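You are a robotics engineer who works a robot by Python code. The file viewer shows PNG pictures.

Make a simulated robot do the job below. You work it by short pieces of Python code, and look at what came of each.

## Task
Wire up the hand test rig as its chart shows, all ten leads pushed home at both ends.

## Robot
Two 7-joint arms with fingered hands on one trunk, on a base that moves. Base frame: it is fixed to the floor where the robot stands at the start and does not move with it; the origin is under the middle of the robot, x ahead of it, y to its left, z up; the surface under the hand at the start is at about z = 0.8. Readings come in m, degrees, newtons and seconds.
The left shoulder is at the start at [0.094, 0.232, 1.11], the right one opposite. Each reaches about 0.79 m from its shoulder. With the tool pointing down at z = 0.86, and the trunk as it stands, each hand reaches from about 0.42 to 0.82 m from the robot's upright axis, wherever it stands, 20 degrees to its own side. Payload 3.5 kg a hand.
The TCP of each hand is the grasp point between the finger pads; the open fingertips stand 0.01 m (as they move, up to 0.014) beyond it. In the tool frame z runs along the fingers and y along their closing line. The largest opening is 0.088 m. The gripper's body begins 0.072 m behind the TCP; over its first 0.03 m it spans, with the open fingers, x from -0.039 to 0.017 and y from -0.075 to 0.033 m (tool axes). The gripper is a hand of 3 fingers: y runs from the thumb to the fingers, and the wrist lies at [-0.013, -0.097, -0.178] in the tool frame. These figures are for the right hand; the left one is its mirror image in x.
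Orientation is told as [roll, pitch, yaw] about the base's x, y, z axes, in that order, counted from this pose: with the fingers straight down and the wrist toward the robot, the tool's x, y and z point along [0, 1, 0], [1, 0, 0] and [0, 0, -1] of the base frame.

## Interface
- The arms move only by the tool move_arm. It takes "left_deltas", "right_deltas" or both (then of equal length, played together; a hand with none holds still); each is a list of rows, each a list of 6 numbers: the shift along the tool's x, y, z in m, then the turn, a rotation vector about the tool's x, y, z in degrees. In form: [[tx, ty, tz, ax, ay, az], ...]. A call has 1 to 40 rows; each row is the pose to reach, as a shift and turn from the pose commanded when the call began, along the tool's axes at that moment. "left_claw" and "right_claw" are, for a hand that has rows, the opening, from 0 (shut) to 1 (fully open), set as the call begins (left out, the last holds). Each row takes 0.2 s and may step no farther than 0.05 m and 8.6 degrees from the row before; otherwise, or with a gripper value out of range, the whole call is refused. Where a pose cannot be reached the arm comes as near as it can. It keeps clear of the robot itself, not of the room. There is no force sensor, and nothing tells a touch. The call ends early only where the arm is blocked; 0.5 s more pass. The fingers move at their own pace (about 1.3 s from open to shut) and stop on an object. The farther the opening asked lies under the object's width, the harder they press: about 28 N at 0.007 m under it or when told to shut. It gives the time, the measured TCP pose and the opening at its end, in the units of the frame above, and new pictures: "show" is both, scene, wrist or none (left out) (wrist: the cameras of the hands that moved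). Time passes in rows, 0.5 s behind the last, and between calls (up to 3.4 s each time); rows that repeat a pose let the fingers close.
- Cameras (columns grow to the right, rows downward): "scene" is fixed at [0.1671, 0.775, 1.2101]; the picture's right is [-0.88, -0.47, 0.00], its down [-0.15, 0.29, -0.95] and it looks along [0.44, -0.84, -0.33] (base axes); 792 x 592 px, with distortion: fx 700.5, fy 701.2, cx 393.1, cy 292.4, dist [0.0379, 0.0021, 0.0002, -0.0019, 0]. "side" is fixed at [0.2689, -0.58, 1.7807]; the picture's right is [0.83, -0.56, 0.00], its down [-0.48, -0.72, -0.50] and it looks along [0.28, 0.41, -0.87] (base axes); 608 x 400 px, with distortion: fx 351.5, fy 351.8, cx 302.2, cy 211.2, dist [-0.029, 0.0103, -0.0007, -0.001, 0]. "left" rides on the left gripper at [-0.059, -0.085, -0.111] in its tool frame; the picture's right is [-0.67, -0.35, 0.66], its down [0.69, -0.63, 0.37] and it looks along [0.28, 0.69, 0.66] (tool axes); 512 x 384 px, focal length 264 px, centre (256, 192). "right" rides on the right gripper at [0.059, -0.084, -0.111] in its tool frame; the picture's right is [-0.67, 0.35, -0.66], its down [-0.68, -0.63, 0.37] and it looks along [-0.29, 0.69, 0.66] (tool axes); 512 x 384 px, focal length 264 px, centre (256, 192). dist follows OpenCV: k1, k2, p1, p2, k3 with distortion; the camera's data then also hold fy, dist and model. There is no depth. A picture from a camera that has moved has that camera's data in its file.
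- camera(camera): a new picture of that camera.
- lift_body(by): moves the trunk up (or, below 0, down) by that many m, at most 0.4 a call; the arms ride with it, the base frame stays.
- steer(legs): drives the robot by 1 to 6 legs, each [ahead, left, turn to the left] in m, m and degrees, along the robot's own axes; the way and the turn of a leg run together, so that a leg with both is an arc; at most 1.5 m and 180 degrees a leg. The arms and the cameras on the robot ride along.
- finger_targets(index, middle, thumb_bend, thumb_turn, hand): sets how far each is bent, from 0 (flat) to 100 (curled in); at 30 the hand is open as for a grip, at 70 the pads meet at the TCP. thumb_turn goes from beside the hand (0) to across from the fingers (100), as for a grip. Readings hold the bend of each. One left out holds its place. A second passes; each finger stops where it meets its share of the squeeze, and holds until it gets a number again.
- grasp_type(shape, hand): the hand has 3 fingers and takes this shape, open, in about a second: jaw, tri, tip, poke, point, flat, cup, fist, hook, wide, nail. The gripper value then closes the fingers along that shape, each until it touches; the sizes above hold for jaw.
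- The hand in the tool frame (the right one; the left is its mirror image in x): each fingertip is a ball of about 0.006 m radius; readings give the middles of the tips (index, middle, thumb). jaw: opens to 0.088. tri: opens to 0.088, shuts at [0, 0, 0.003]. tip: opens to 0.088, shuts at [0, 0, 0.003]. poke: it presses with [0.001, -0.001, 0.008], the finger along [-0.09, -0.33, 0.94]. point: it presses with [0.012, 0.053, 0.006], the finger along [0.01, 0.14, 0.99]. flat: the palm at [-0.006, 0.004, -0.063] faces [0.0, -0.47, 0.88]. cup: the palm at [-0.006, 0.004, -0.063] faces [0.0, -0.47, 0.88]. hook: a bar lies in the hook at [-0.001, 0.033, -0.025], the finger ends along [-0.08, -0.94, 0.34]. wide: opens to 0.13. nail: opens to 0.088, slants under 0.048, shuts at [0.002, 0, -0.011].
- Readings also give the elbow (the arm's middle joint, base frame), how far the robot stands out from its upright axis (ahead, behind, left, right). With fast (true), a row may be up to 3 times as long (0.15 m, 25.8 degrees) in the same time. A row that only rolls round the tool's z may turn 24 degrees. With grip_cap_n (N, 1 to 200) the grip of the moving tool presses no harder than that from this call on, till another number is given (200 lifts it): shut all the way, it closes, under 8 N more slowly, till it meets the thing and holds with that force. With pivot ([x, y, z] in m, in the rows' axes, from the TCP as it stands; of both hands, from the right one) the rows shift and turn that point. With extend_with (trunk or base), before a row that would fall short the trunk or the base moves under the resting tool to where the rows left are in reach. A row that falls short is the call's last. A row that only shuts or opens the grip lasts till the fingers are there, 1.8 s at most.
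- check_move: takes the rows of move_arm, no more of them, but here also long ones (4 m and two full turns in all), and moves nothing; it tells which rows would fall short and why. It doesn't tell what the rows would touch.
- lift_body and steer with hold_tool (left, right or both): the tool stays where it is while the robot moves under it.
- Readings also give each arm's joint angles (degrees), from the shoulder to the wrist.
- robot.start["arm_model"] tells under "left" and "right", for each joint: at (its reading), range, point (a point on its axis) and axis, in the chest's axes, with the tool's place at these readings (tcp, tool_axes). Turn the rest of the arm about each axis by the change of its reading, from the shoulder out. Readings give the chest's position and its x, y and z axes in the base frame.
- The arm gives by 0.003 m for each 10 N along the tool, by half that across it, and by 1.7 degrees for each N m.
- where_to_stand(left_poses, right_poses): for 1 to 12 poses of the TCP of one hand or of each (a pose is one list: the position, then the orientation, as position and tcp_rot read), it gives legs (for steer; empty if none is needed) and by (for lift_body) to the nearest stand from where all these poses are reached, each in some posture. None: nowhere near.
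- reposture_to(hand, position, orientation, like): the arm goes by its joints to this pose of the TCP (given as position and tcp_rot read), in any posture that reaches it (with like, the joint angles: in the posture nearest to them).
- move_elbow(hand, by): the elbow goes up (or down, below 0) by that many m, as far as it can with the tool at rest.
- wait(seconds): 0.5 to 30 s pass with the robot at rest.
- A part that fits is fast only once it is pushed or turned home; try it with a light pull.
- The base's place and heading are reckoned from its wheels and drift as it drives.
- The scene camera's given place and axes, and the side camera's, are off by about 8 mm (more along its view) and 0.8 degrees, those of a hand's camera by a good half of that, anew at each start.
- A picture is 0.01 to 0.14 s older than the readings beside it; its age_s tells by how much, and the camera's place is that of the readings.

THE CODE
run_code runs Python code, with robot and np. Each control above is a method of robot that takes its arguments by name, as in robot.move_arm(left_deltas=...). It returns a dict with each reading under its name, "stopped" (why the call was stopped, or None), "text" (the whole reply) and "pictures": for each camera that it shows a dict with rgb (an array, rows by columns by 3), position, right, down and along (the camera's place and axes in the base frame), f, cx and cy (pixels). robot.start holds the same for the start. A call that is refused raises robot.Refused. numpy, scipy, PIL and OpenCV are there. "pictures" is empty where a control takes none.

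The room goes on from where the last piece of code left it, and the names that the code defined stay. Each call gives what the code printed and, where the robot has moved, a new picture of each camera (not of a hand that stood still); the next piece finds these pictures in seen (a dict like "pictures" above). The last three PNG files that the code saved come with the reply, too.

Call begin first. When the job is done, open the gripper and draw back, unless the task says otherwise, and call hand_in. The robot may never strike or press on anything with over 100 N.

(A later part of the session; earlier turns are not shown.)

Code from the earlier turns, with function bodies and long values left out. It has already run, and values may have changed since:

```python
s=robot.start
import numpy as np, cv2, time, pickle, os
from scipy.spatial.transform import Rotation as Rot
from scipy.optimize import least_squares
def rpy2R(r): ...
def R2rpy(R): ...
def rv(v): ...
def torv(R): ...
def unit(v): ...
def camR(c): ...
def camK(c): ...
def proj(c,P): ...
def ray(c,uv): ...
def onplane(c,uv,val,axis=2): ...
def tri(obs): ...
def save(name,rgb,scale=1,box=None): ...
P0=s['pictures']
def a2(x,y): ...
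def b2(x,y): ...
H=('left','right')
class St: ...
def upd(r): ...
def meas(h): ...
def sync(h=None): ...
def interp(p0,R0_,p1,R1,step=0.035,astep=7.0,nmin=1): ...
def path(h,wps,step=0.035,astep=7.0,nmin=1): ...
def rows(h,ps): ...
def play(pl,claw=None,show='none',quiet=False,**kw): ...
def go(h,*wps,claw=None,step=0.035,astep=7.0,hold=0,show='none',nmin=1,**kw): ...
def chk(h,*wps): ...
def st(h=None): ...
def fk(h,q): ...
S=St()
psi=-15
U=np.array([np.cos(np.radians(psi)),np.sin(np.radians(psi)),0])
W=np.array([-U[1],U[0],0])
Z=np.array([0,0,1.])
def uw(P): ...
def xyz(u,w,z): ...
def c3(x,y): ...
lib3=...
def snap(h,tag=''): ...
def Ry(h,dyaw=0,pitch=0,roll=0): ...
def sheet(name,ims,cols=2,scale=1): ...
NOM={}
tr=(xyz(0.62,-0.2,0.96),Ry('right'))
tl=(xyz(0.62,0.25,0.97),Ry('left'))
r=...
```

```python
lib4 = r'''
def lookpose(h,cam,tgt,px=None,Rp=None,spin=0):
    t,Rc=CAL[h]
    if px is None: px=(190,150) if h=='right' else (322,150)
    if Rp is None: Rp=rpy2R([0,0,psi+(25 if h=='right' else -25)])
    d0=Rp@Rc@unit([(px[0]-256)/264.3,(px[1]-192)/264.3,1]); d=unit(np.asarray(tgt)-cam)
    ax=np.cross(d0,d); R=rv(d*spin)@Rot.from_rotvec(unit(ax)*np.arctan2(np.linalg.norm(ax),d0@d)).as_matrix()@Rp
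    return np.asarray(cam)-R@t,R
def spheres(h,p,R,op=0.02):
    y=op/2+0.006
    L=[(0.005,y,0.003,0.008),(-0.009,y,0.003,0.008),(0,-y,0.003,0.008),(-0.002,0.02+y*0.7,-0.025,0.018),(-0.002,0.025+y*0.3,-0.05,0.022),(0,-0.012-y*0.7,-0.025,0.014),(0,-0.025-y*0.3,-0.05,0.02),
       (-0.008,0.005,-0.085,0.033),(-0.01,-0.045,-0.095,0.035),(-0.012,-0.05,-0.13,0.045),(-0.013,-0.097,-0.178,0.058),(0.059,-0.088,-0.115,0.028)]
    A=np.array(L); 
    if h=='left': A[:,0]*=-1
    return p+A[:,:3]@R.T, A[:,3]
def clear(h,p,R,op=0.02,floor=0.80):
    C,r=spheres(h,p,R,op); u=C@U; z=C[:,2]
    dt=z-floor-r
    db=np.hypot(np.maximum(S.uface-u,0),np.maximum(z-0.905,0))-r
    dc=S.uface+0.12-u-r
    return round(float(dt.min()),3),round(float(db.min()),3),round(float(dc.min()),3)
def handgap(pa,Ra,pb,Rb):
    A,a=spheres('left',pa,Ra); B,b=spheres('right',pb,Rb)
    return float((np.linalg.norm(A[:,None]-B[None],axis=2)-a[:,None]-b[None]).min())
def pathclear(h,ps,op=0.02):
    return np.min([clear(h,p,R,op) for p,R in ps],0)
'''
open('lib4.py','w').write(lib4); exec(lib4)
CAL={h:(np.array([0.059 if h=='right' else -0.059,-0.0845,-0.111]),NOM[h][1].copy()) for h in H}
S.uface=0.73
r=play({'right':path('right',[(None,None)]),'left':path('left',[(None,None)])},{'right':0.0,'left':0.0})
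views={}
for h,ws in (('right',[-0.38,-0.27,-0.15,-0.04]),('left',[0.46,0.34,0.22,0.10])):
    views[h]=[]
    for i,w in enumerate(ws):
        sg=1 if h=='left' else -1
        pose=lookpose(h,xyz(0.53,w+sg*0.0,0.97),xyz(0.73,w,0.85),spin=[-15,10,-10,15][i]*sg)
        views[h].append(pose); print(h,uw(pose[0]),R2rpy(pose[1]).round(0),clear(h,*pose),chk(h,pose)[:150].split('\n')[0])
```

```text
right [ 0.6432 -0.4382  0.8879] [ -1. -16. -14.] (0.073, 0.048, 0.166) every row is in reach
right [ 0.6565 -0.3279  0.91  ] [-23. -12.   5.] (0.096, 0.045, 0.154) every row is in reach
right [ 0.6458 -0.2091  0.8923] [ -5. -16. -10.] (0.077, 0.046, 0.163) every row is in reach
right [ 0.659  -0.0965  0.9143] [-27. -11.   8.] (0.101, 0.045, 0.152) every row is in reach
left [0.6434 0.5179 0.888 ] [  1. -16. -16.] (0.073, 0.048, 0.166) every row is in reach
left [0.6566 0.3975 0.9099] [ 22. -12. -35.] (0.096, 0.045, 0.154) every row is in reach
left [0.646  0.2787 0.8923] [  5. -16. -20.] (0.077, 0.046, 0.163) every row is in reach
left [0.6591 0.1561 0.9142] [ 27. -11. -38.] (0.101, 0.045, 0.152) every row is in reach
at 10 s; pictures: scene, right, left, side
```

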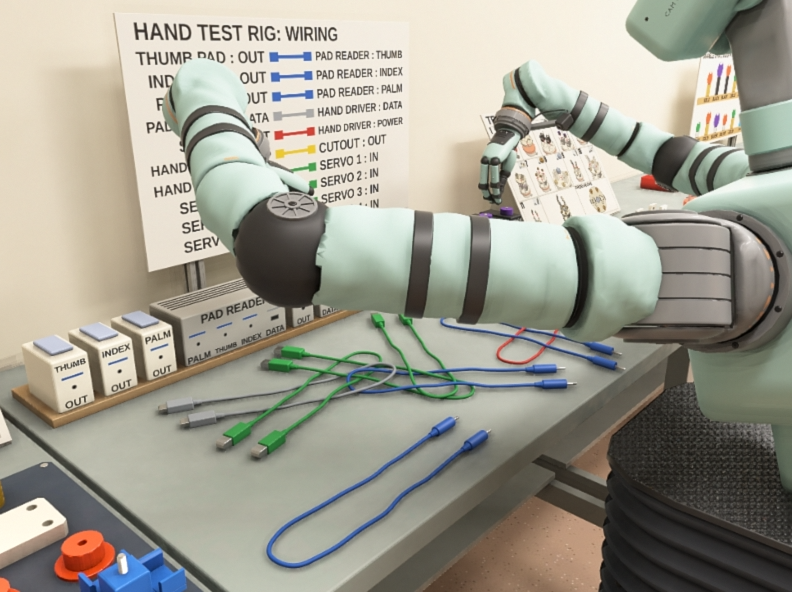

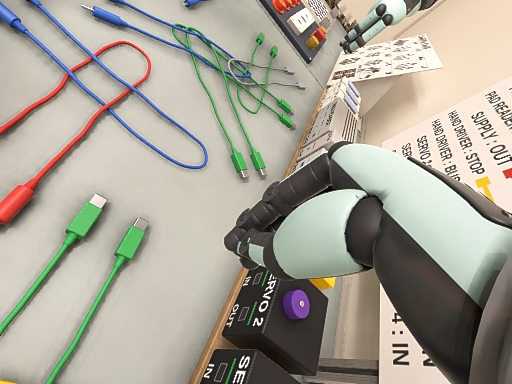

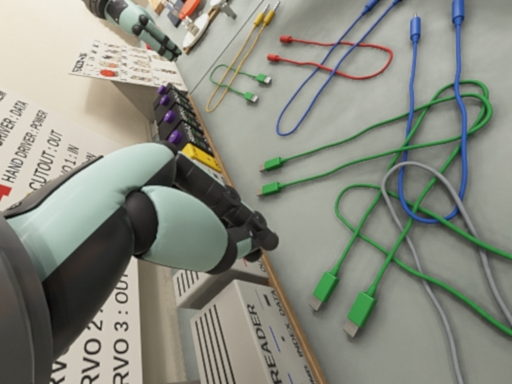

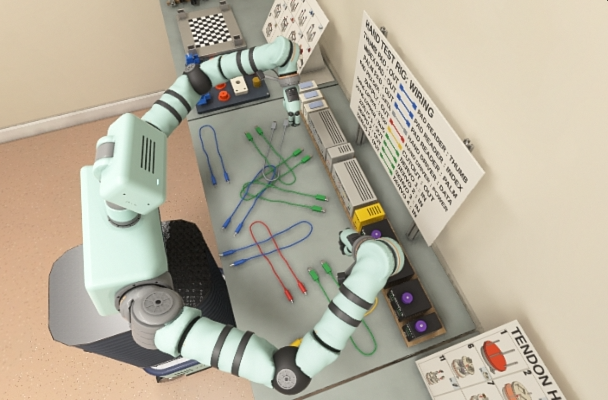

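```python
ids={'left':[],'right':[]}
for i in range(4):
    pl={h:path(h,[views[h][i]]) for h in H}
    print({h:pathclear(h,pl[h]) for h in H})
    assert min(pathclear(h,pl[h]).min() for h in H)>0.02
    r=play(pl)
    if r['stopped']: break
    for h in H: ids[h].append(snap(h)['id'])
st()
sheet('a.png',[S.pics[i]['rgb'] for i in ids['right']],2,1.5)
sheet('b.png',[S.pics[i]['rgb'] for i in ids['left']],2,1.5)
```

```text
{'left': array([0.073, 0.048, 0.166]), 'right': array([0.073, 0.048, 0.166])}
{'left': array([0.078, 0.045, 0.154]), 'right': array([0.078, 0.045, 0.154])}
{'left': array([0.077, 0.045, 0.156]), 'right': array([0.077, 0.045, 0.156])}
{'left': array([0.083, 0.045, 0.152]), 'right': array([0.083, 0.045, 0.152])}
left [0.6772, -0.0193, 0.9154] [26.4, -10.7, -37.9] w 0.0 q [89.8, 58.9, -57.2, 114.0, 70.9, -102.3, 74.4] elb [0.4966, 0.2876, 1.0213]
right [0.6096, -0.2651, 0.9137] [-26.6, -10.7, 8.0] w 0.0001 q [85.0, 44.3, -48.1, 110.3, 69.8, -118.3, 77.6] elb [0.3313, -0.4462, 0.9698]
at 23 s; pictures: scene, right, left, side, a.png, b.png
```

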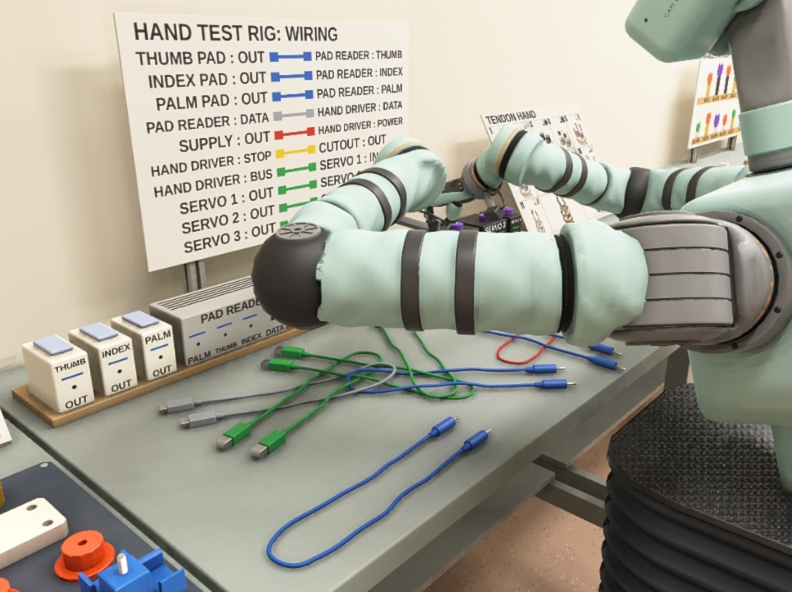

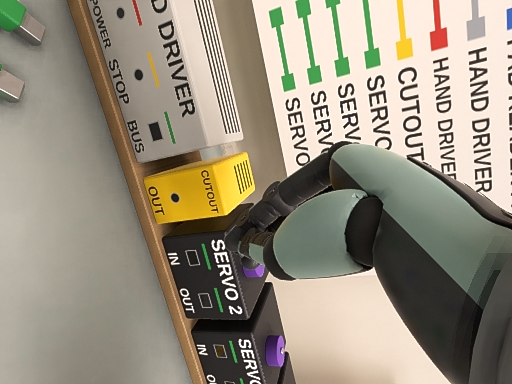

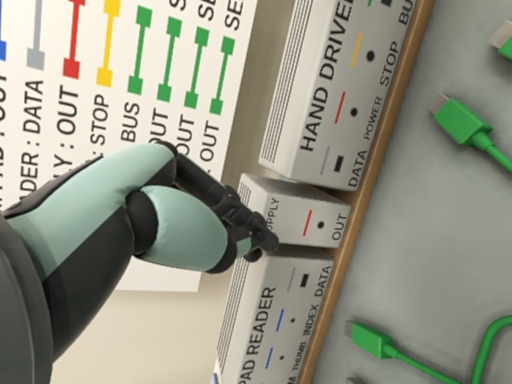

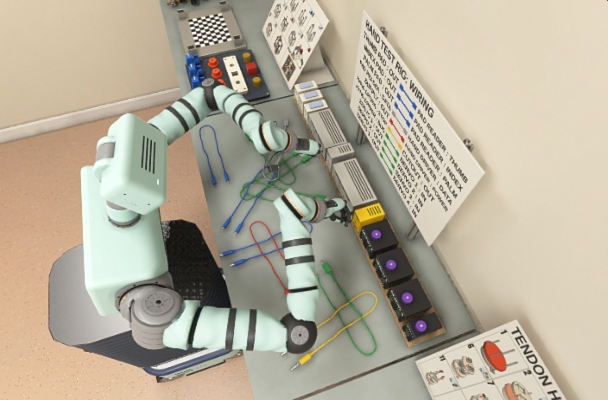

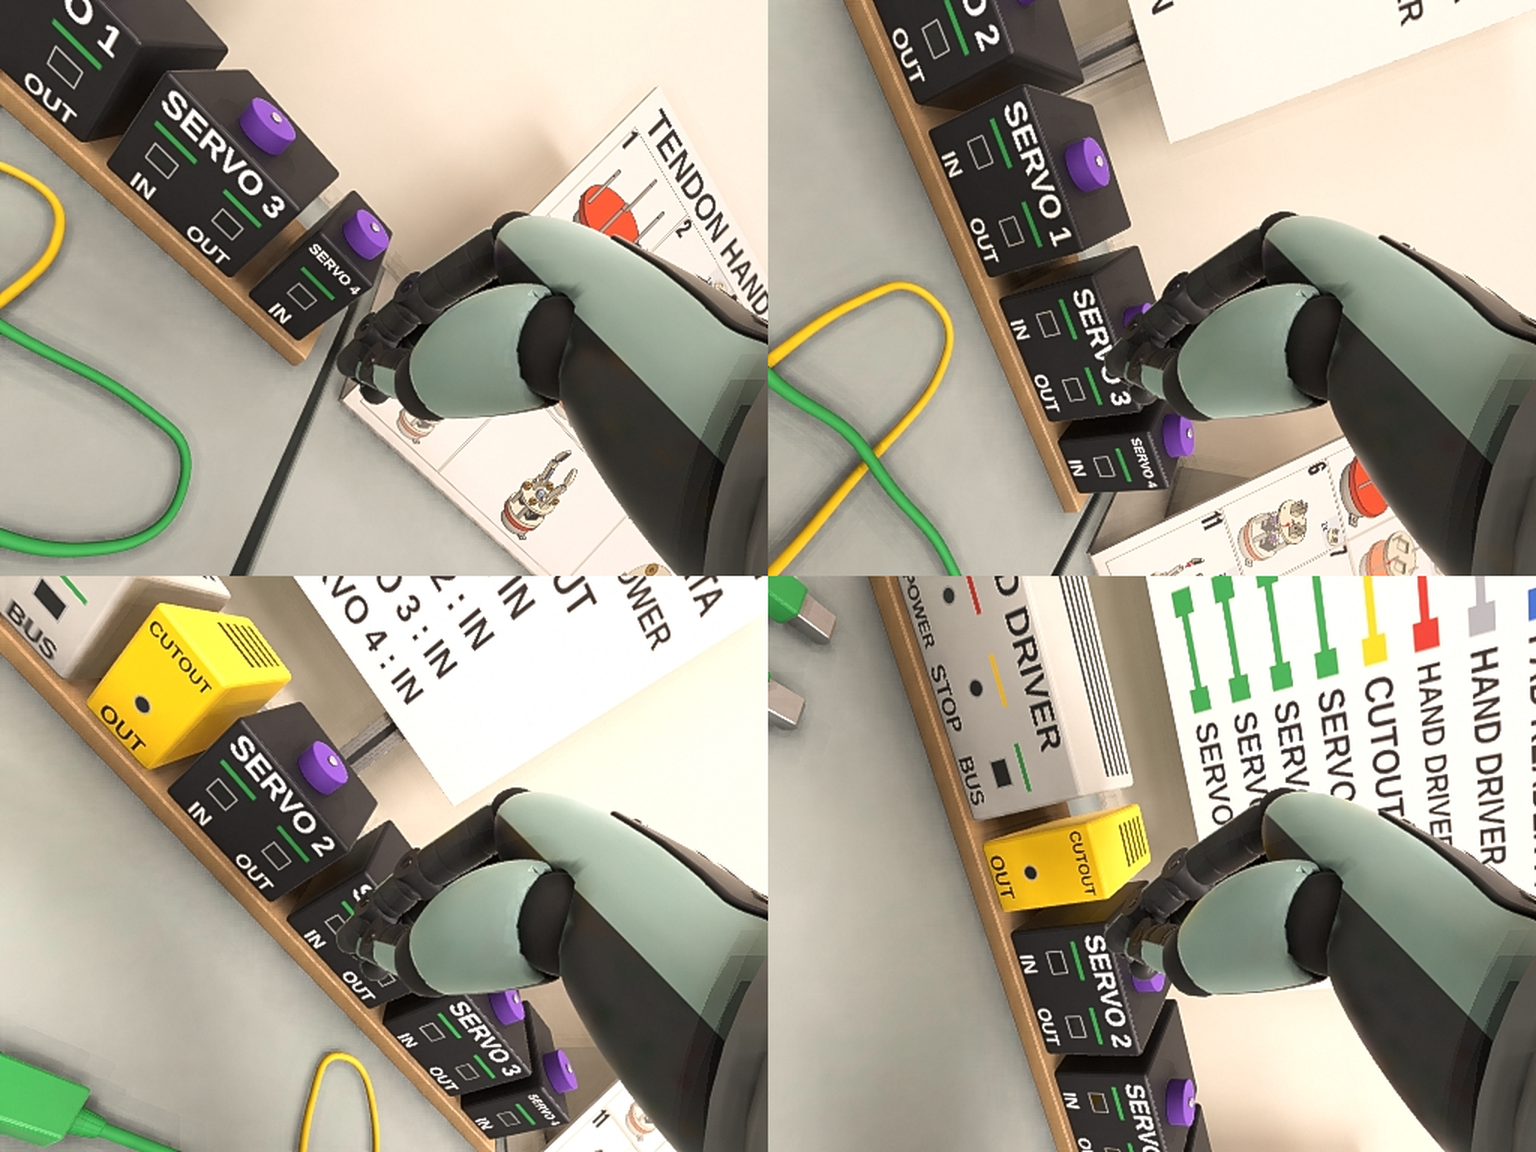

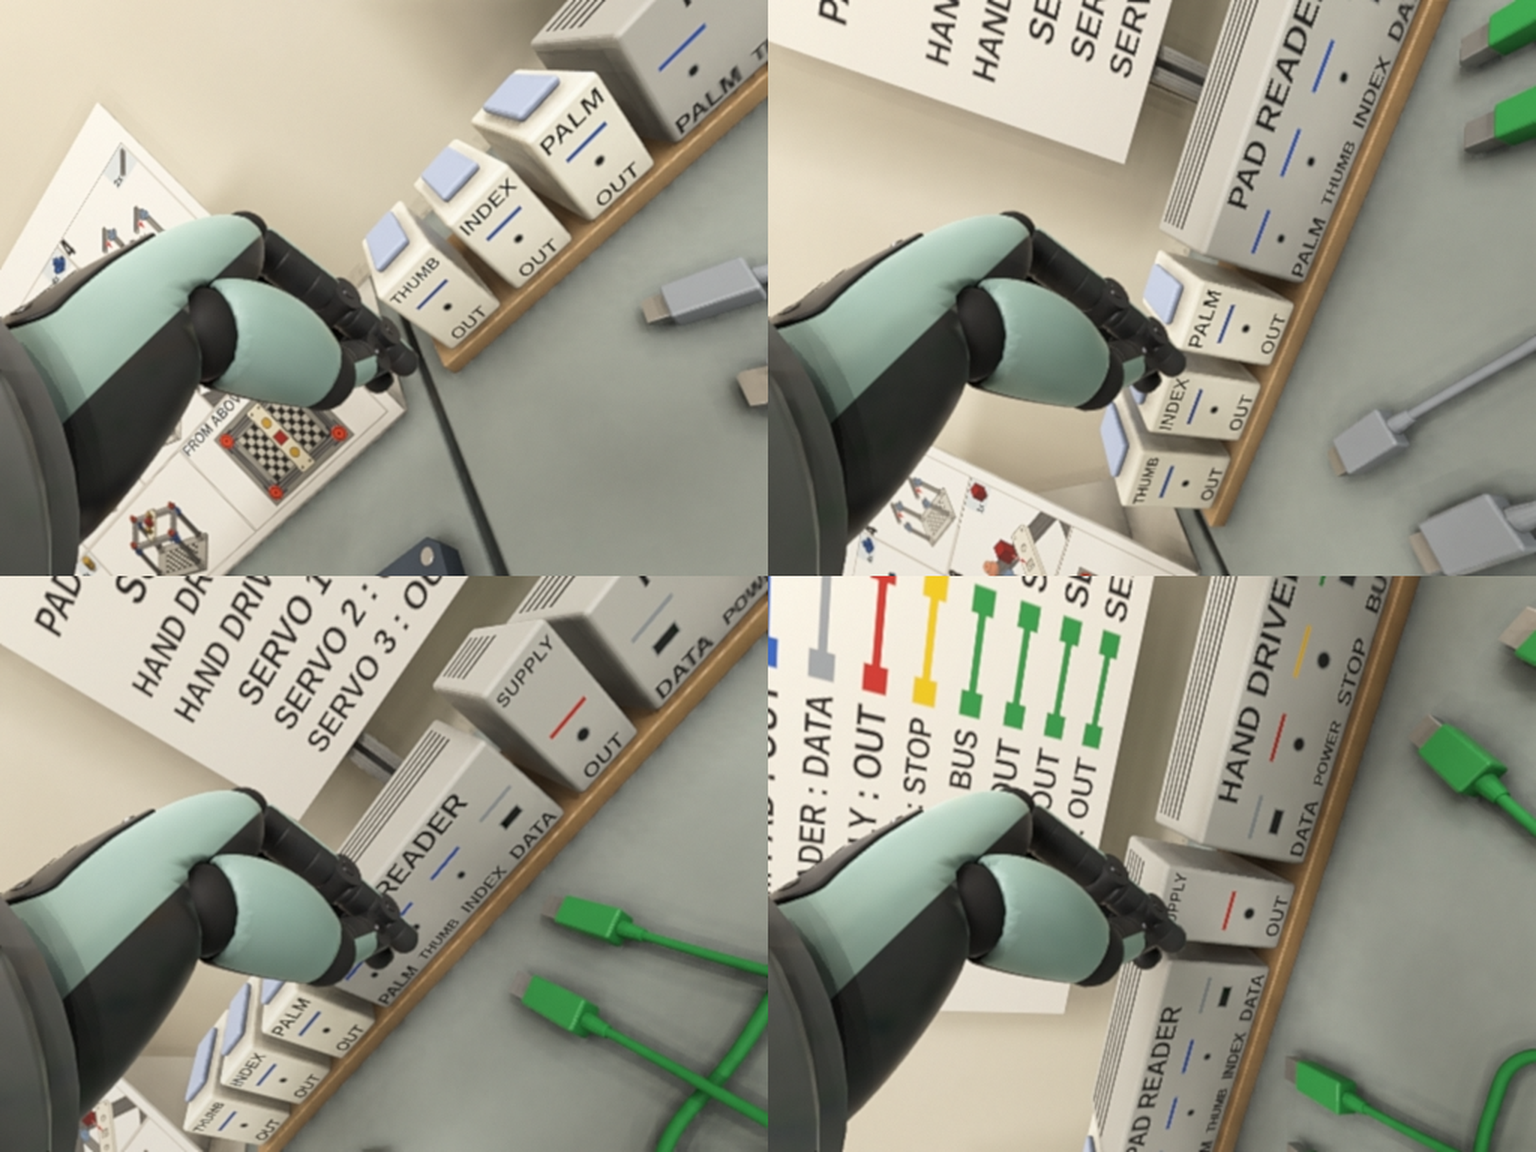

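```python
PARK={'left':(xyz(0.50,0.40,1.02),rpy2R([0,0,psi-45])),'right':(xyz(0.50,-0.36,1.02),rpy2R([0,0,psi+45]))}
def sph(tgt,d,az,el):
    az,el=np.radians([az,el]); return tgt+d*(-U*np.cos(el)*np.cos(az)+W*np.cos(el)*np.sin(az)+Z*np.sin(el))
def calviews(h,w0):
    sg=1 if h=='left' else -1; T=xyz(0.73,w0,0.86); out=[]
    for d,az,el,spin,px in [(0.24,0,25,0,(190,150)),(0.24,0,25,-35,(150,200)),(0.25,35,35,-25,(170,120)),(0.25,45,40,15,(200,100)),(0.25,10,50,20,(150,150)),(0.26,-20,40,25,(130,220)),(0.25,-25,30,-10,(200,110)),(0.22,15,18,10,(140,170))]:
        if h=='left': px=(512-px[0],px[1])
        out.append(lookpose(h,sph(T,d,az*sg,el),T,px,spin=spin*sg))
    return out
def tryviews(h,vs,minc=0.02):
    o=[x for x in H if x!=h][0]; got=[]
    for v in vs:
        ps=path(h,[v]); c=pathclear(h,ps)
        g=min(handgap(*(list(q)+list(S.cmd[o]))) if h=='left' else handgap(*(list(S.cmd[o])+list(q))) for q in ps)
        t=chk(h,v)
        if c.min()<minc or g<0.03 or 'every row' not in t: print('skip',c,round(g,3),t[:110]); continue
        r=play({h:ps})
        if r['stopped']: break
        got.append(snap(h)['id'])
    return got
go('left',PARK['left'])
g1=tryviews('right',calviews('right',0.0)); st('right')
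go('right',PARK['right'])
g2=tryviews('left',calviews('left',0.10)); st('left')
go('left',PARK['left'])
print(g1,g2)
sheet('a.png',[S.pics[i]['rgb'] for i in g1+g2],4,0.6)
```

```text
skip [0.076 0.004 0.105] 0.457 every row is in reach
right fingertips at the last pose, as now bent (base frame): [[0.642, -0.303, 0.912], [0
right [0.6326, -0.2507, 0.9129] [-19.6, -37.8, 13.8] w 0.0001 q [95.9, 60.3, -79.0, 118.9, 30.0, -78.2, 100.9] elb [0.2976, -0.491, 1.0412]
!! left err mm [ 3.1  2.4 -0.8] deg [ 0.2 -0.1  0.2]
skip [0.076 0.004 0.105] 0.516 every row is in reach
left fingertips at the last pose, as now bent (base frame): [[0.731, 0.042, 0.913], [0.7
left [0.7009, -0.0031, 0.9124] [19.8, -37.4, -43.9] w 0.0 q [90.2, 76.4, -76.0, 121.6, 23.8, -60.0, 93.5] elb [0.4623, 0.3608, 1.0482]
!! left err mm [-0.5  3.7  1.9] deg [ 0.2  0.  -0. ]
[8, 9, 10, 11, 12, 13, 14] [15, 16, 17, 18, 19, 20, 21]
at 77 s; pictures: scene, right, left, side, a.png
```

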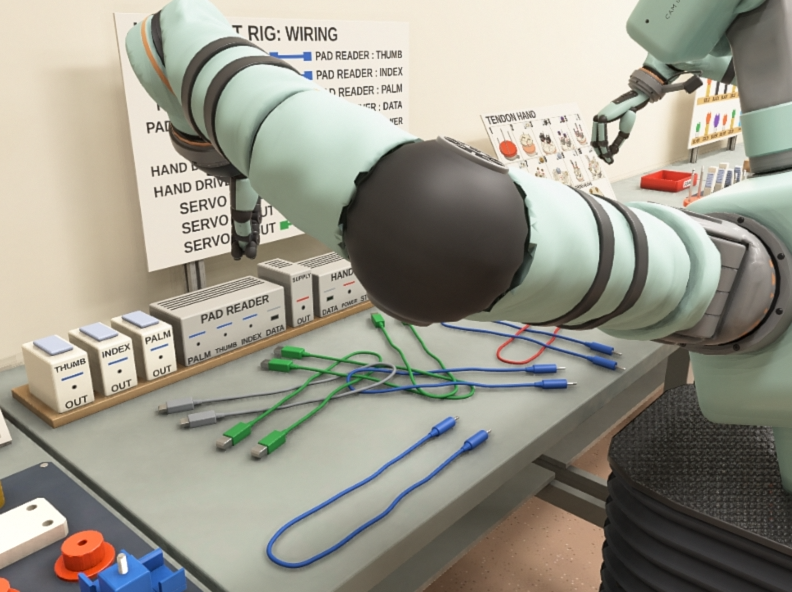

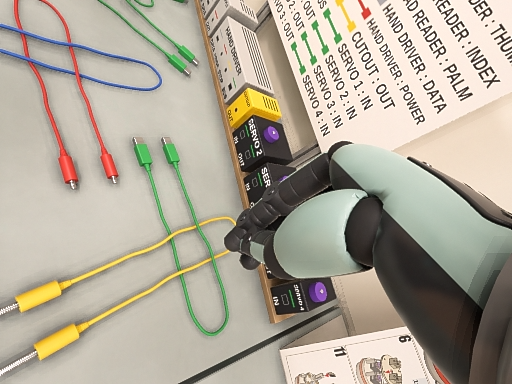

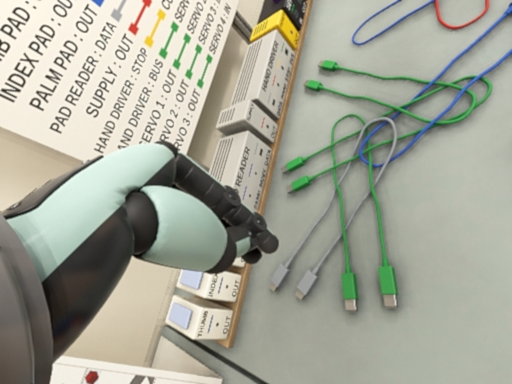

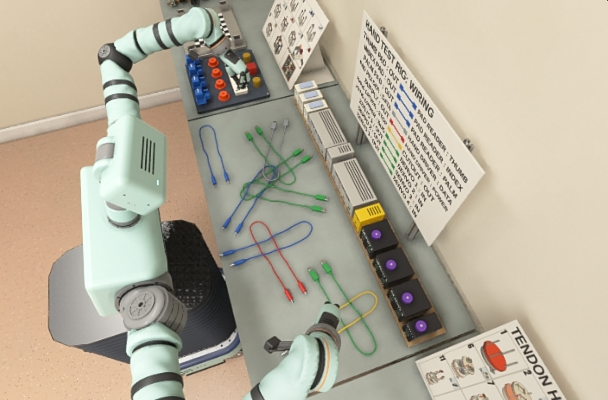

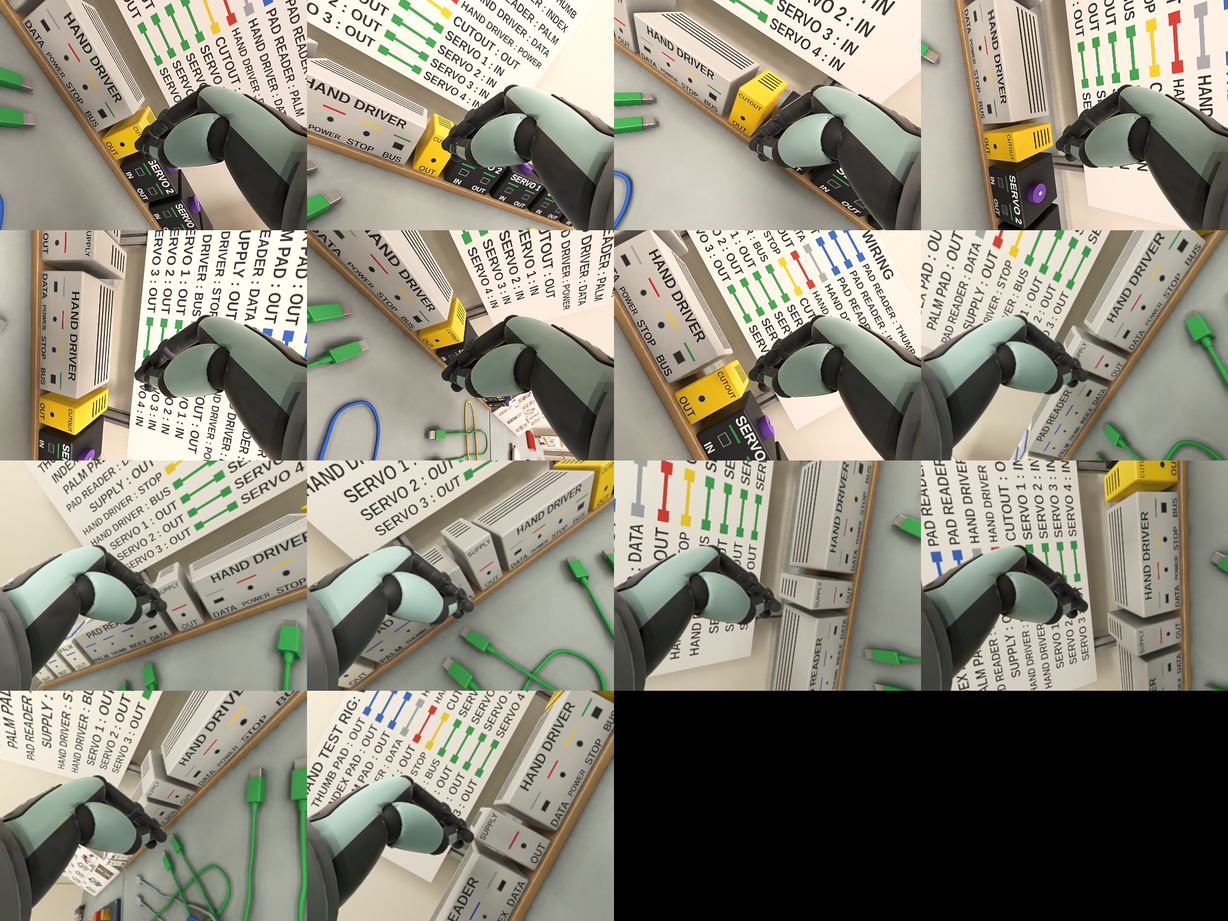

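```python
lib5 = r'''
def handmask(h):
    m=np.full((384,512),255,np.uint8)
    poly=np.array([(215,240),(240,200),(290,160),(335,135),(385,138),(450,170),(512,200),(512,384),(435,384),(372,282),(330,290),(270,292),(232,272)])
    if h=='left': poly=np.c_[505-poly[:,0],poly[:,1]]; poly[poly[:,0]<0,0]=0
    cv2.fillPoly(m,[poly.astype(np.int32)],0); return m
def ortho(c,O,ex,ey,nx,ny,res,img=None,interp_=cv2.INTER_CUBIC):
    X,Y=np.meshgrid(np.arange(nx)*res,np.arange(ny)*res)
    P=O+X.reshape(-1,1)*ex+Y.reshape(-1,1)*ey
    uv=proj(c,P); d=(P-c['position'])@camR(c)[:,2]; uv[d<0.02]=-100
    uv=np.clip(uv,-1000,3000).astype(np.float32).reshape(ny,nx,2)
    return cv2.remap(np.asarray(c['rgb'] if img is None else img),uv[...,0],uv[...,1],interp_,borderValue=0)
'''
open('lib5.py','w').write(lib5); exec(lib5)
for h in H:
    T=[(c['mR'].T@(c['position']-c['mp']),torv(NOM[h][1].T@c['mR'].T@camR(c))) for c in S.pics if c['cam']==h]
    print(h,np.round([t[0]*1000 for t in T],1).tolist()); print(np.round([t[1] for t in T],2).tolist())
sift=cv2.SIFT_create(contrastThreshold=0.02)
planes=[(0.745,0.56,0.895,2100,160,0.0005),(0.865,0.33,1.25,800,440,0.0008)]
feats={}
for c in S.pics:
    for k,(u,w0,z0,nx,ny,res) in enumerate(planes):
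        O=xyz(u,w0,z0); im=cv2.cvtColor(ortho(c,O,-W,-Z,nx,ny,res),cv2.COLOR_RGB2GRAY)
        m=cv2.erode(ortho(c,O,-W,-Z,nx,ny,res,handmask(c['cam']),cv2.INTER_NEAREST),np.ones((15,15),np.uint8))
        kp,de=sift.detectAndCompute(im,m)
        if de is None: continue
        xy=np.array([p.pt for p in kp])-0.25; P=O-xy[:,:1]*res*W-xy[:,1:]*res*Z
        feats[c['id'],k]=(P,de,proj(c,P),np.array([p.size for p in kp])*res)
bf=cv2.BFMatcher(); M=[]
for (a,k),fa in feats.items():
    for (b,k2),fb in feats.items():
        if k2!=k or b<=a or len(fa[0])<5 or len(fb[0])<5: continue
        D=np.linalg.norm(fa[1][:,None]-fb[1][None],axis=2) if len(fa[1])*len(fb[1])<4e4 else np.sqrt(np.maximum((fa[1]**2).sum(1)[:,None]+(fb[1]**2).sum(1)[None]-2*fa[1]@fb[1].T,0))
        D[np.linalg.norm(fa[0][:,None]-fb[0][None],axis=2)>0.025]=1e4
        j=D.argmin(1); i=np.arange(len(j)); s2=np.partition(D,1,axis=1)[:,1]
        ok=(D[i,j]<220)&(D[i,j]<0.8*s2)&(D.argmin(0)[j]==i)
        if ok.sum()<10: continue
        A_=np.c_[fa[0][ok]@W,fa[0][ok,2]]*1000; B_=np.c_[fb[0][j[ok]]@W,fb[0][j[ok],2]]*1000
        Hm,inl=cv2.findHomography(A_,B_,cv2.RANSAC,0.8 if k==0 else 1.2)
        if Hm is None or inl.sum()<10: continue
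        inl=inl.ravel()>0; M.append((a,b,k,fa[2][ok][inl],fb[2][j[ok]][inl]))
print(len(M),sum(len(m[3]) for m in M))
for k in (0,1):
    Ps=np.array([uw(tri([(S.pics[a],pa[0]),(S.pics[b],pb[0])])[0]) for a,b,kk,pa,pb in M if kk==k]); print(k,len(Ps),np.percentile(Ps[:,0],[10,50,90]))
```

```text
left [[-56.6, -84.6, -110.1], [-56.9, -86.4, -110.8], [-57.0, -85.8, -109.7], [-58.6, -85.2, -110.7], [-59.1, -84.4, -112.2], [-59.3, -84.6, -110.7], [-60.3, -83.8, -110.8], [-58.6, -83.0, -112.4], [-57.9, -83.8, -111.2], [-61.0, -85.8, -111.6], [-57.5, -84.3, -111.9]]
[[0.03, 0.04, 0.04], [0.12, 0.08, -0.21], [0.13, -0.12, -0.25], [0.04, 0.06, -0.16], [0.25, 0.16, -0.11], [-0.02, 0.19, -0.13], [-0.05, -0.13, -0.15], [0.1, 0.06, -0.15], [0.03, 0.13, -0.06], [0.12, 0.16, 0.05], [0.03, 0.25, -0.08]]
right [[58.9, -84.0, -111.2], [58.9, -84.6, -110.3], [59.7, -84.6, -111.1], [59.9, -83.9, -111.2], [58.2, -83.3, -111.4], [58.6, -83.7, -109.3], [60.8, -82.7, -110.0], [58.7, -84.8, -112.5], [58.9, -84.0, -110.6], [60.0, -84.8, -110.2], [60.2, -84.0, -111.8]]
[[-0.01, 0.11, -0.17], [-0.09, -0.01, 0.25], [0.03, -0.02, -0.0], [-0.06, -0.11, 0.12], [-0.01, -0.1, -0.17], [-0.04, 0.03, -0.21], [-0.19, 0.23, -0.06], [-0.06, 0.01, 0.05], [0.03, 0.04, 0.06], [-0.06, 0.03, 0.03], [-0.25, -0.04, -0.08]]
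214 20320
0 88 [0.7038 0.716  0.7327]
1 126 [0.8421 0.8529 0.8723]
at 77 s; pictures: none, as the robot has not moved
```

```python
for h in H:
    cs=[c for c in S.pics if c['cam']==h]
    t=np.mean([c['mR'].T@(c['position']-c['mp']) for c in cs],0); Rm=Rot.from_matrix([c['mR'].T@camR(c) for c in cs]).mean().as_matrix()
    NOM[h]=(t,Rm); print(h,t,Rm)
Mx=np.diag([-1,1,1.]); 
Rr=Rot.from_matrix([NOM['right'][1],Mx@NOM['left'][1]@Mx]).mean().as_matrix()
NOM['right']=(np.array([0.059,-0.0843,-0.111]),Rr); NOM['left']=(np.array([-0.059,-0.0847,-0.111]),Mx@Rr@Mx)
def toolread(c):
    t,Rc=NOM[c['cam']]; R=camR(c)@Rc.T; return c['position']-R@t,R
for c in S.pics: c['pp'],c['pR']=toolread(c)
rng=np.random.default_rng(0)
Ms=[]
for a,b,k,pa,pb in M:
    ix=rng.permutation(len(pa))[:25]; Ms.append((a,b,k,pa[ix],pb[ix]))
N=len(S.pics)
def unpack(x):
    cal={h:(NOM[h][0]+x[6*i:6*i+3]/1000,NOM[h][1]@rv(x[6*i+3:6*i+6])) for i,h in enumerate(H)}
    pl=[(x[12+3*k]/1000+[0.716,0.853][k], rv(Z*x[13+3*k])@rv(W*x[14+3*k])@U) for k in (0,1)]
    ff={'left':264.3+x[18],'right':264.3+x[19]}; cams=[]; tools=[]
    for i,c in enumerate(S.pics[:N]):
        d=x[20+6*i:26+6*i]; p=c['pp']+d[:3]/1000; R=rv(d[3:])@c['pR']; t,Rc=cal[c['cam']]
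        cams.append((p+R@t,R@Rc,ff[c['cam']])); tools.append((p,R))
    return cal,pl,cams,tools
CC=np.array([255.5,191.5])
def resid(x,full=False):
    cal,pl,cams,tools=unpack(x); out=[]
    for a,b,k,pa,pb in Ms:
        o,R,f=cams[a]; d=np.c_[(pa-CC)/f,np.ones(len(pa))]@R.T; u,n=pl[k]
        P=o+d*(((xyz(u,0,0.85)-o)@n)/(d@n))[:,None]
        o,R,f=cams[b]; q=(P-o)@R; out.append((q[:,:2]/q[:,2:]*f+CC-pb).ravel())
    e=np.concatenate(out)
    if full: return e
    pr=x[20:].reshape(-1,6)/np.array([0.7,0.7,0.7,0.11,0.11,0.11])
    return np.r_[np.arcsinh(e/0.7)*0.7/1.5,pr.ravel(),x[:12]/np.tile([5,5,5,0.6,0.6,0.6],2),x[18:20]/fs]
for fs,CC in ((0.01,np.array([256.,192.])),(0.01,np.array([255.5,191.5])),(3,np.array([255.5,191.5]))):
    t0=time.time(); sol=least_squares(resid,np.zeros(20+6*N),method='lm',max_nfev=3000); x=sol.x
    e=resid(x,True); cov=np.linalg.inv(sol.jac.T@sol.jac)
    print('cost',round(sol.cost,1),'med',np.median(abs(e)).round(3),'t',round(time.time()-t0)); print(x[:20].round(2)); print(np.sqrt(np.diag(cov))[:20].round(2)); print('view rms',x[20:].reshape(-1,6).std(0))
    if fs<1 and CC[0]<256: xb=x.copy()
```

```text
left [-0.0584 -0.0847 -0.1111] [[-0.6699  0.6857  0.2846]
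 [-0.3489 -0.6292  0.6946]
 [ 0.6553  0.366   0.6608]]
right [ 0.0593 -0.084  -0.1109] [[-0.6695 -0.6861 -0.2848]
 [ 0.3492 -0.629   0.6945]
 [-0.6556  0.3655  0.6607]]
cost 218.1 med 0.125 t 12
[-2.92 -2.77 -2.18  0.14  0.25 -0.63 -4.02  5.08 -0.69  0.52  0.14  0.2  -1.12  0.27 -0.02  0.08  0.21 -0.09 -0.    0.  ]
[0.54 0.56 0.62 0.07 0.08 0.07 0.54 0.57 0.62 0.07 0.08 0.07 0.58 0.07 0.46 0.69 0.1  0.12 0.01 0.01]
view rms [0.573  0.6842 0.4953 0.0539 0.0406 0.0416]
cost 210.7 med 0.116 t 12
[-2.82 -2.56 -2.39  0.2   0.2  -0.62 -3.67  5.23 -0.52  0.56  0.1   0.21 -1.12  0.26 -0.04  0.16  0.22 -0.1  -0.   -0.  ]
[0.54 0.56 0.62 0.07 0.08 0.07 0.54 0.57 0.62 0.07 0.08 0.07 0.58 0.07 0.46 0.69 0.1  0.12 0.01 0.01]
view rms [0.581  0.6902 0.4809 0.0514 0.0395 0.0403]
cost 210.5 med 0.116 t 11
[-2.79 -2.37 -2.22  0.19  0.2  -0.62 -3.63  5.27 -0.46  0.55  0.1   0.22 -1.14  0.26 -0.01  0.12  0.21 -0.11 -0.33 -0.08]
[0.54 0.62 0.67 0.07 0.08 0.07 0.54 0.63 0.66 0.08 0.08 0.07 0.58 0.07 0.46 0.69 0.1  0.12 0.46 0.48]
view rms [0.578  0.6857 0.4842 0.0513 0.0399 0.0398]
at 77 s; pictures: none, as the robot has not moved
```

```python
CC=np.array([255.5,191.5]); fs=0.01
cal,pl,cams,tools=unpack(xb)
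E=[]
for c,(p,R) in zip(S.pics,tools):
    E.append(np.r_[(p-c['cp'])*1000,torv(R@c['cR'].T),(p-c['mp'])*1000])
E=np.array(E); print(np.c_[[c['cam']=='left' for c in S.pics],E].round(1))
CAL={h:cal[h] for h in H}
def mkcam(c,pos,R):
    d=dict(c); d.update(position=pos,right=R[:,0],down=R[:,1],along=R[:,2],f=264.3,cx=255.5,cy=191.5); return d
BC=[mkcam(c,*cm[:2]) for c,cm in zip(S.pics,cams)]
psi=-15+0.24; U=np.array([np.cos(np.radians(psi)),np.sin(np.radians(psi)),0]); W=np.array([-U[1],U[0],0])
uf=pl[0][0]; S.uface=uf; print(pl)
res=0.00025; O=xyz(uf,0.56,0.90); nx,ny=4200,400
acc=np.zeros((ny,nx,3)); ws=np.zeros((ny,nx))
X,Y=np.meshgrid(np.arange(nx)*res,np.arange(ny)*res); Pg=O-X[...,None]*W-Y[...,None]*Z
for c in BC:
    im=ortho(c,O,-W,-Z,nx,ny,res).astype(float); m=ortho(c,O,-W,-Z,nx,ny,res,handmask(c['cam']),cv2.INTER_NEAREST)
    m=cv2.GaussianBlur(cv2.erode(m,np.ones((31,31),np.uint8)).astype(np.float32)/255,(0,0),5)*(m>0)
    d=Pg-c['position']; L=np.linalg.norm(d,axis=2); wgt=m*((d@U/L)/(L/0.2)**2)**4*(2 if c['cam']=='right' else 1)
    acc+=im*wgt[...,None]; ws+=wgt
mos=(acc/np.maximum(ws,1e-9)[...,None]).astype(np.uint8)
sheet('a.png',[mos[:,i*1400:(i+1)*1400] for i in range(3)],1)
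```

```text
[[ 1.  -0.1  1.   0.8 -0.1  0.1  0.2  1.2  2.  -0.1]
 [ 0.  -0.2 -0.1 -0.6 -0.1 -0.1 -0.   0.  -0.5  0.3]
 [ 1.   0.7  2.1  2.2  0.2  0.   0.3 -0.5  2.4 -0.3]
 [ 0.  -2.3 -0.1  0.6  0.3  0.1  0.1  0.  -0.3 -0.7]
 [ 1.  -0.3  1.3  1.3  0.1  0.1  0.  -0.3  1.6 -0.6]
 [ 0.   0.2  1.9  0.6  0.2 -0.  -0.2  0.2  0.3 -0.1]
 [ 1.   0.9  1.8  1.4 -0.1  0.2  0.2  0.7  1.2  0.2]
 [ 0.  -0.9 -0.3 -0.7  0.1  0.1 -0.1  1.1  1.  -0.1]
 [ 0.  -0.9  1.5  0.3  0.1 -0.   0.1 -0.1 -0.3  0.6]
 [ 0.  -0.3  1.3  1.2  0.1 -0.1  0.2  1.5  0.4 -0. ]
 [ 0.  -0.5  0.1  1.2  0.1 -0.1 -0.   1.   1.   0. ]
 [ 0.   0.3  1.6  0.8 -0.1 -0.   0.1 -0.8  0.4  0.6]
 [ 0.  -1.3  1.5  0.3  0.1  0.  -0.   0.5  0.  -0.2]
 [ 0.   0.6  0.9  1.2  0.  -0.2 -0.3  0.6  1.  -1. ]
 [ 0.  -0.8  0.1  0.4  0.1  0.1  0.  -0.3 -0.4  0.3]
 [ 1.   1.7  1.3  0.8  0.  -0.1 -0.  -1.4 -1.1  1.5]
 [ 1.   0.9  0.8  0.1 -0.   0.3 -0.   0.2 -0.4 -0.5]
 [ 1.   2.1  0.9  0.2  0.1  0.1  0.1  0.2 -0.2 -0.3]
 [ 1.   1.3  0.6  0.8  0.   0.3  0.2  0.6  0.   0.5]
 [ 1.   1.1 -0.5  0.5  0.   0.  -0.1  0.6 -1.5  0.4]
 [ 1.   1.  -0.5  1.3  0.  -0.2  0.3  0.2 -1.6  0.3]
 [ 1.   2.1  0.9  0.2  0.1  0.4  0.   1.   1.1  0.6]]
[(np.float64(0.7148776166239851), array([ 0.9671, -0.2545,  0.0007])), (np.float64(0.8531556497915318), array([ 0.9669, -0.2552,  0.0017]))]
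at 77 s; pictures: a.png
```

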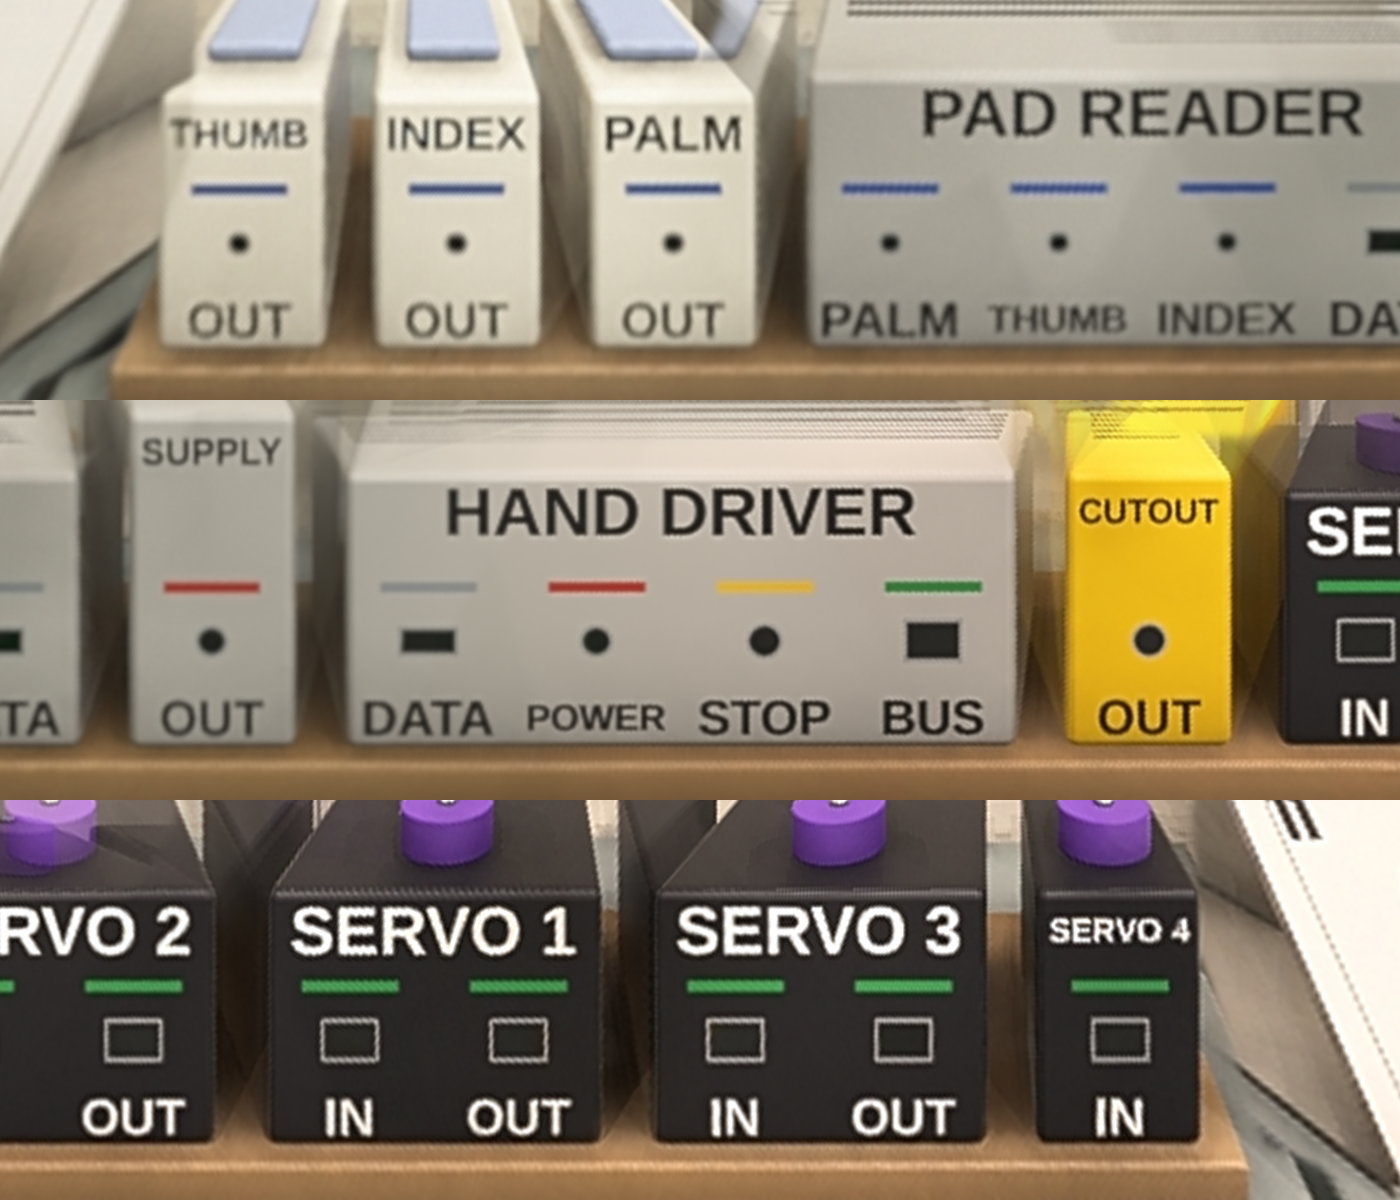

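```python
lib6 = r'''
def uw(P): P=np.asarray(P)-S.O; return np.stack([P@U,P@W,P[...,2]],-1)
def xyz(u,w,z): return S.O+u*U+w*W+z*Z
def dirw(d): return d[0]*U+d[1]*W+d[2]*Z
def B(): return np.array([U,W,Z]).T
def calcam(c):
    p,R=toolread(c); t,Rc=CAL[c['cam']]; d=mkcam(c,p+R@t,R@Rc); d['pp'],d['pR']=p,R; return d
_snap=snap
def snap(h,tag=''):
    c=_snap(h,tag)
    if h in H: c=calcam(c); S.pics[-1]=c
    return c
def topview(c,u0,u1,w0,w1,res=0.0005,z=0.806,img=None,it=cv2.INTER_CUBIC):
    return ortho(c,xyz(u1,w1,z),-W,-U,int(round((w1-w0)/res)),int(round((u1-u0)/res)),res,img,it)
def grid(im,u1,w1,res,stepm=0.05,col=(255,255,255)):
    im=np.ascontiguousarray(im.copy()); ny,nx=im.shape[:2]
    for k in range(-400,400):
        v=k*stepm; x=int(round((w1-v)/res)); y=int(round((u1-v)/res))
        if 0<=x<nx: cv2.line(im,(x,0),(x,8),col,1); cv2.putText(im,'%g'%round(v*1000),(x-12,20),0,0.38,col,1,cv2.LINE_AA)
        if 0<=y<ny: cv2.line(im,(0,y),(8,y),col,1); cv2.putText(im,'%g'%round(v*1000),(10,y+4),0,0.38,col,1,cv2.LINE_AA)
        if 0<=x<nx:
            for j in range(-400,400):
                yy=int(round((u1-j*stepm)/res))
                if 0<=yy<ny: cv2.circle(im,(x,yy),1,(0,0,0),-1)
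    return im
def topmosaic(cs,u0,u1,w0,w1,res=0.001,z=0.804):
    acc=0; ws=0
    for c in cs:
        im=topview(c,u0,u1,w0,w1,res,z).astype(float); m=topview(c,u0,u1,w0,w1,res,z,handmask(c['cam']),cv2.INTER_NEAREST)
        ny,nx=m.shape; X,Y=np.meshgrid(np.arange(nx)*res,np.arange(ny)*res); d=xyz(u1,w1,z)-X[...,None]*W-Y[...,None]*U-c['position']
        L=np.linalg.norm(d,axis=2); wgt=(cv2.erode(m,np.ones((5,5),np.uint8))>0)*((abs(d[...,2])/L)/(L/0.2)**2)**8
        acc=acc+im*wgt[...,None]; ws=ws+wgt
    return (acc/np.maximum(ws,1e-30)[...,None]).astype(np.uint8)
'''
S.O=np.zeros(3)
open('lib6.py','w').write(lib6); exec(lib6)
for i,c in enumerate(BC): S.pics[i]=c
names='thumb index palm r_palm r_thumb r_index r_data supply d_data d_power d_stop bus cutout s2in s2out s1in s1out s3in s3out s4in'.split()
px0=[239,456.5,673.5,890,1059,1227,1395.5,1611,1828,1996,2164,2333,2549.5,2765,2933,3149.5,3318,3535,3703,3920]
g=cv2.cvtColor(mos,cv2.COLOR_RGB2GRAY).astype(np.float32); SOCK={}
for n,x0 in zip(names,px0):
    x0=int(round(x0)); T=g[241-30:241+31,x0-38:x0+39]; F=T[::-1,::-1]
    r=cv2.matchTemplate(g[241-36:241+37,x0-44:x0+45],F,cv2.TM_CCOEFF_NORMED); j,i=np.unravel_index(r.argmax(),r.shape)
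    sx=0.5*(r[j,i-1]-r[j,i+1])/(r[j,i-1]-2*r[j,i]+r[j,i+1]); sy=0.5*(r[j-1,i]-r[j+1,i])/(r[j-1,i]-2*r[j,i]+r[j+1,i])
    cx=x0+(i+sx-6)/2; cy=241+(j+sy-6)/2; SOCK[n]=np.array([uf,0.56-cx*res,0.90-cy*res]); print(n,(SOCK[n]*1000).round(2),round(float(r.max()),2))
MOS=dict(img=mos,res=res,w0=0.56,z0=0.90,u=uf)
def topviews(h,pts,hz=0.24,yaw=35):
    sg=1 if h=='left' else -1; px=(140,230) if h=='right' else (372,230); out=[]
    for u,w in pts:
        out.append(lookpose(h,xyz(u-0.03,w+sg*0.02,0.8+hz),xyz(u,w,0.8),px,rpy2R([0,0,psi-sg*yaw])))
    return out
g1=tryviews('right',topviews('right',[(0.45,-0.33),(0.58,-0.3),(0.55,-0.12),(0.42,-0.12),(0.42,0.02),(0.58,0.05)])); go('right',PARK['right'])
g2=tryviews('left',topviews('left',[(0.40,0.42),(0.6,0.40),(0.58,0.25),(0.42,0.25),(0.48,0.14)])); go('left',PARK['left'])
print(g1,g2)
im=topmosaic([S.pics[i] for i in g1+g2],0.28,0.73,-0.46,0.56,0.0007)
save('a.png',grid(im,0.73,0.56,0.0007))
```

```text
thumb [714.88 500.31 839.17] 0.98
index [714.88 446.02 839.24] 0.99
palm [714.88 391.78 839.31] 0.98
r_palm [714.88 337.57 839.35] 0.97
r_thumb [714.88 295.41 839.43] 0.97
r_index [714.88 253.35 839.6 ] 0.92
r_data [714.88 211.41 839.73] 0.99
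supply [714.88 157.2  839.75] 1.0
d_data [714.88 103.03 839.77] 0.99
d_power [714.88  61.03 839.79] 0.99
d_stop [714.88  18.97 839.83] 0.99
bus [714.88 -23.11 839.97] 1.0
cutout [714.88 -77.23 840.03] 0.99
s2in [ 714.88 -131.32  840.06] 0.97
s2out [ 714.88 -173.28  840.04] 0.98
s1in [ 714.88 -227.33  840.04] 0.98
s1out [ 714.88 -269.54  840.03] 0.97
s3in [ 714.88 -323.71  840.07] 0.97
s3out [ 714.88 -365.8   840.1 ] 0.98
s4in [ 714.88 -419.97  840.13] 0.98
!! right err mm [-4.3 -0.4  0.9] deg [ 0.3 -0.3  0.1]
!! right err mm [-1.7  0.7  2.5] deg [-0.   0.2  0.2]
!! right err mm [-3.6  1.9  2.8] deg [0.1 0.2 0.1]
!! left err mm [-0.4  2.9  1.3] deg [ 0.2  0.  -0.1]
[22, 23, 24, 25, 26, 27] [28, 29, 30, 31, 32]
at 116 s; pictures: scene, side, a.png
```

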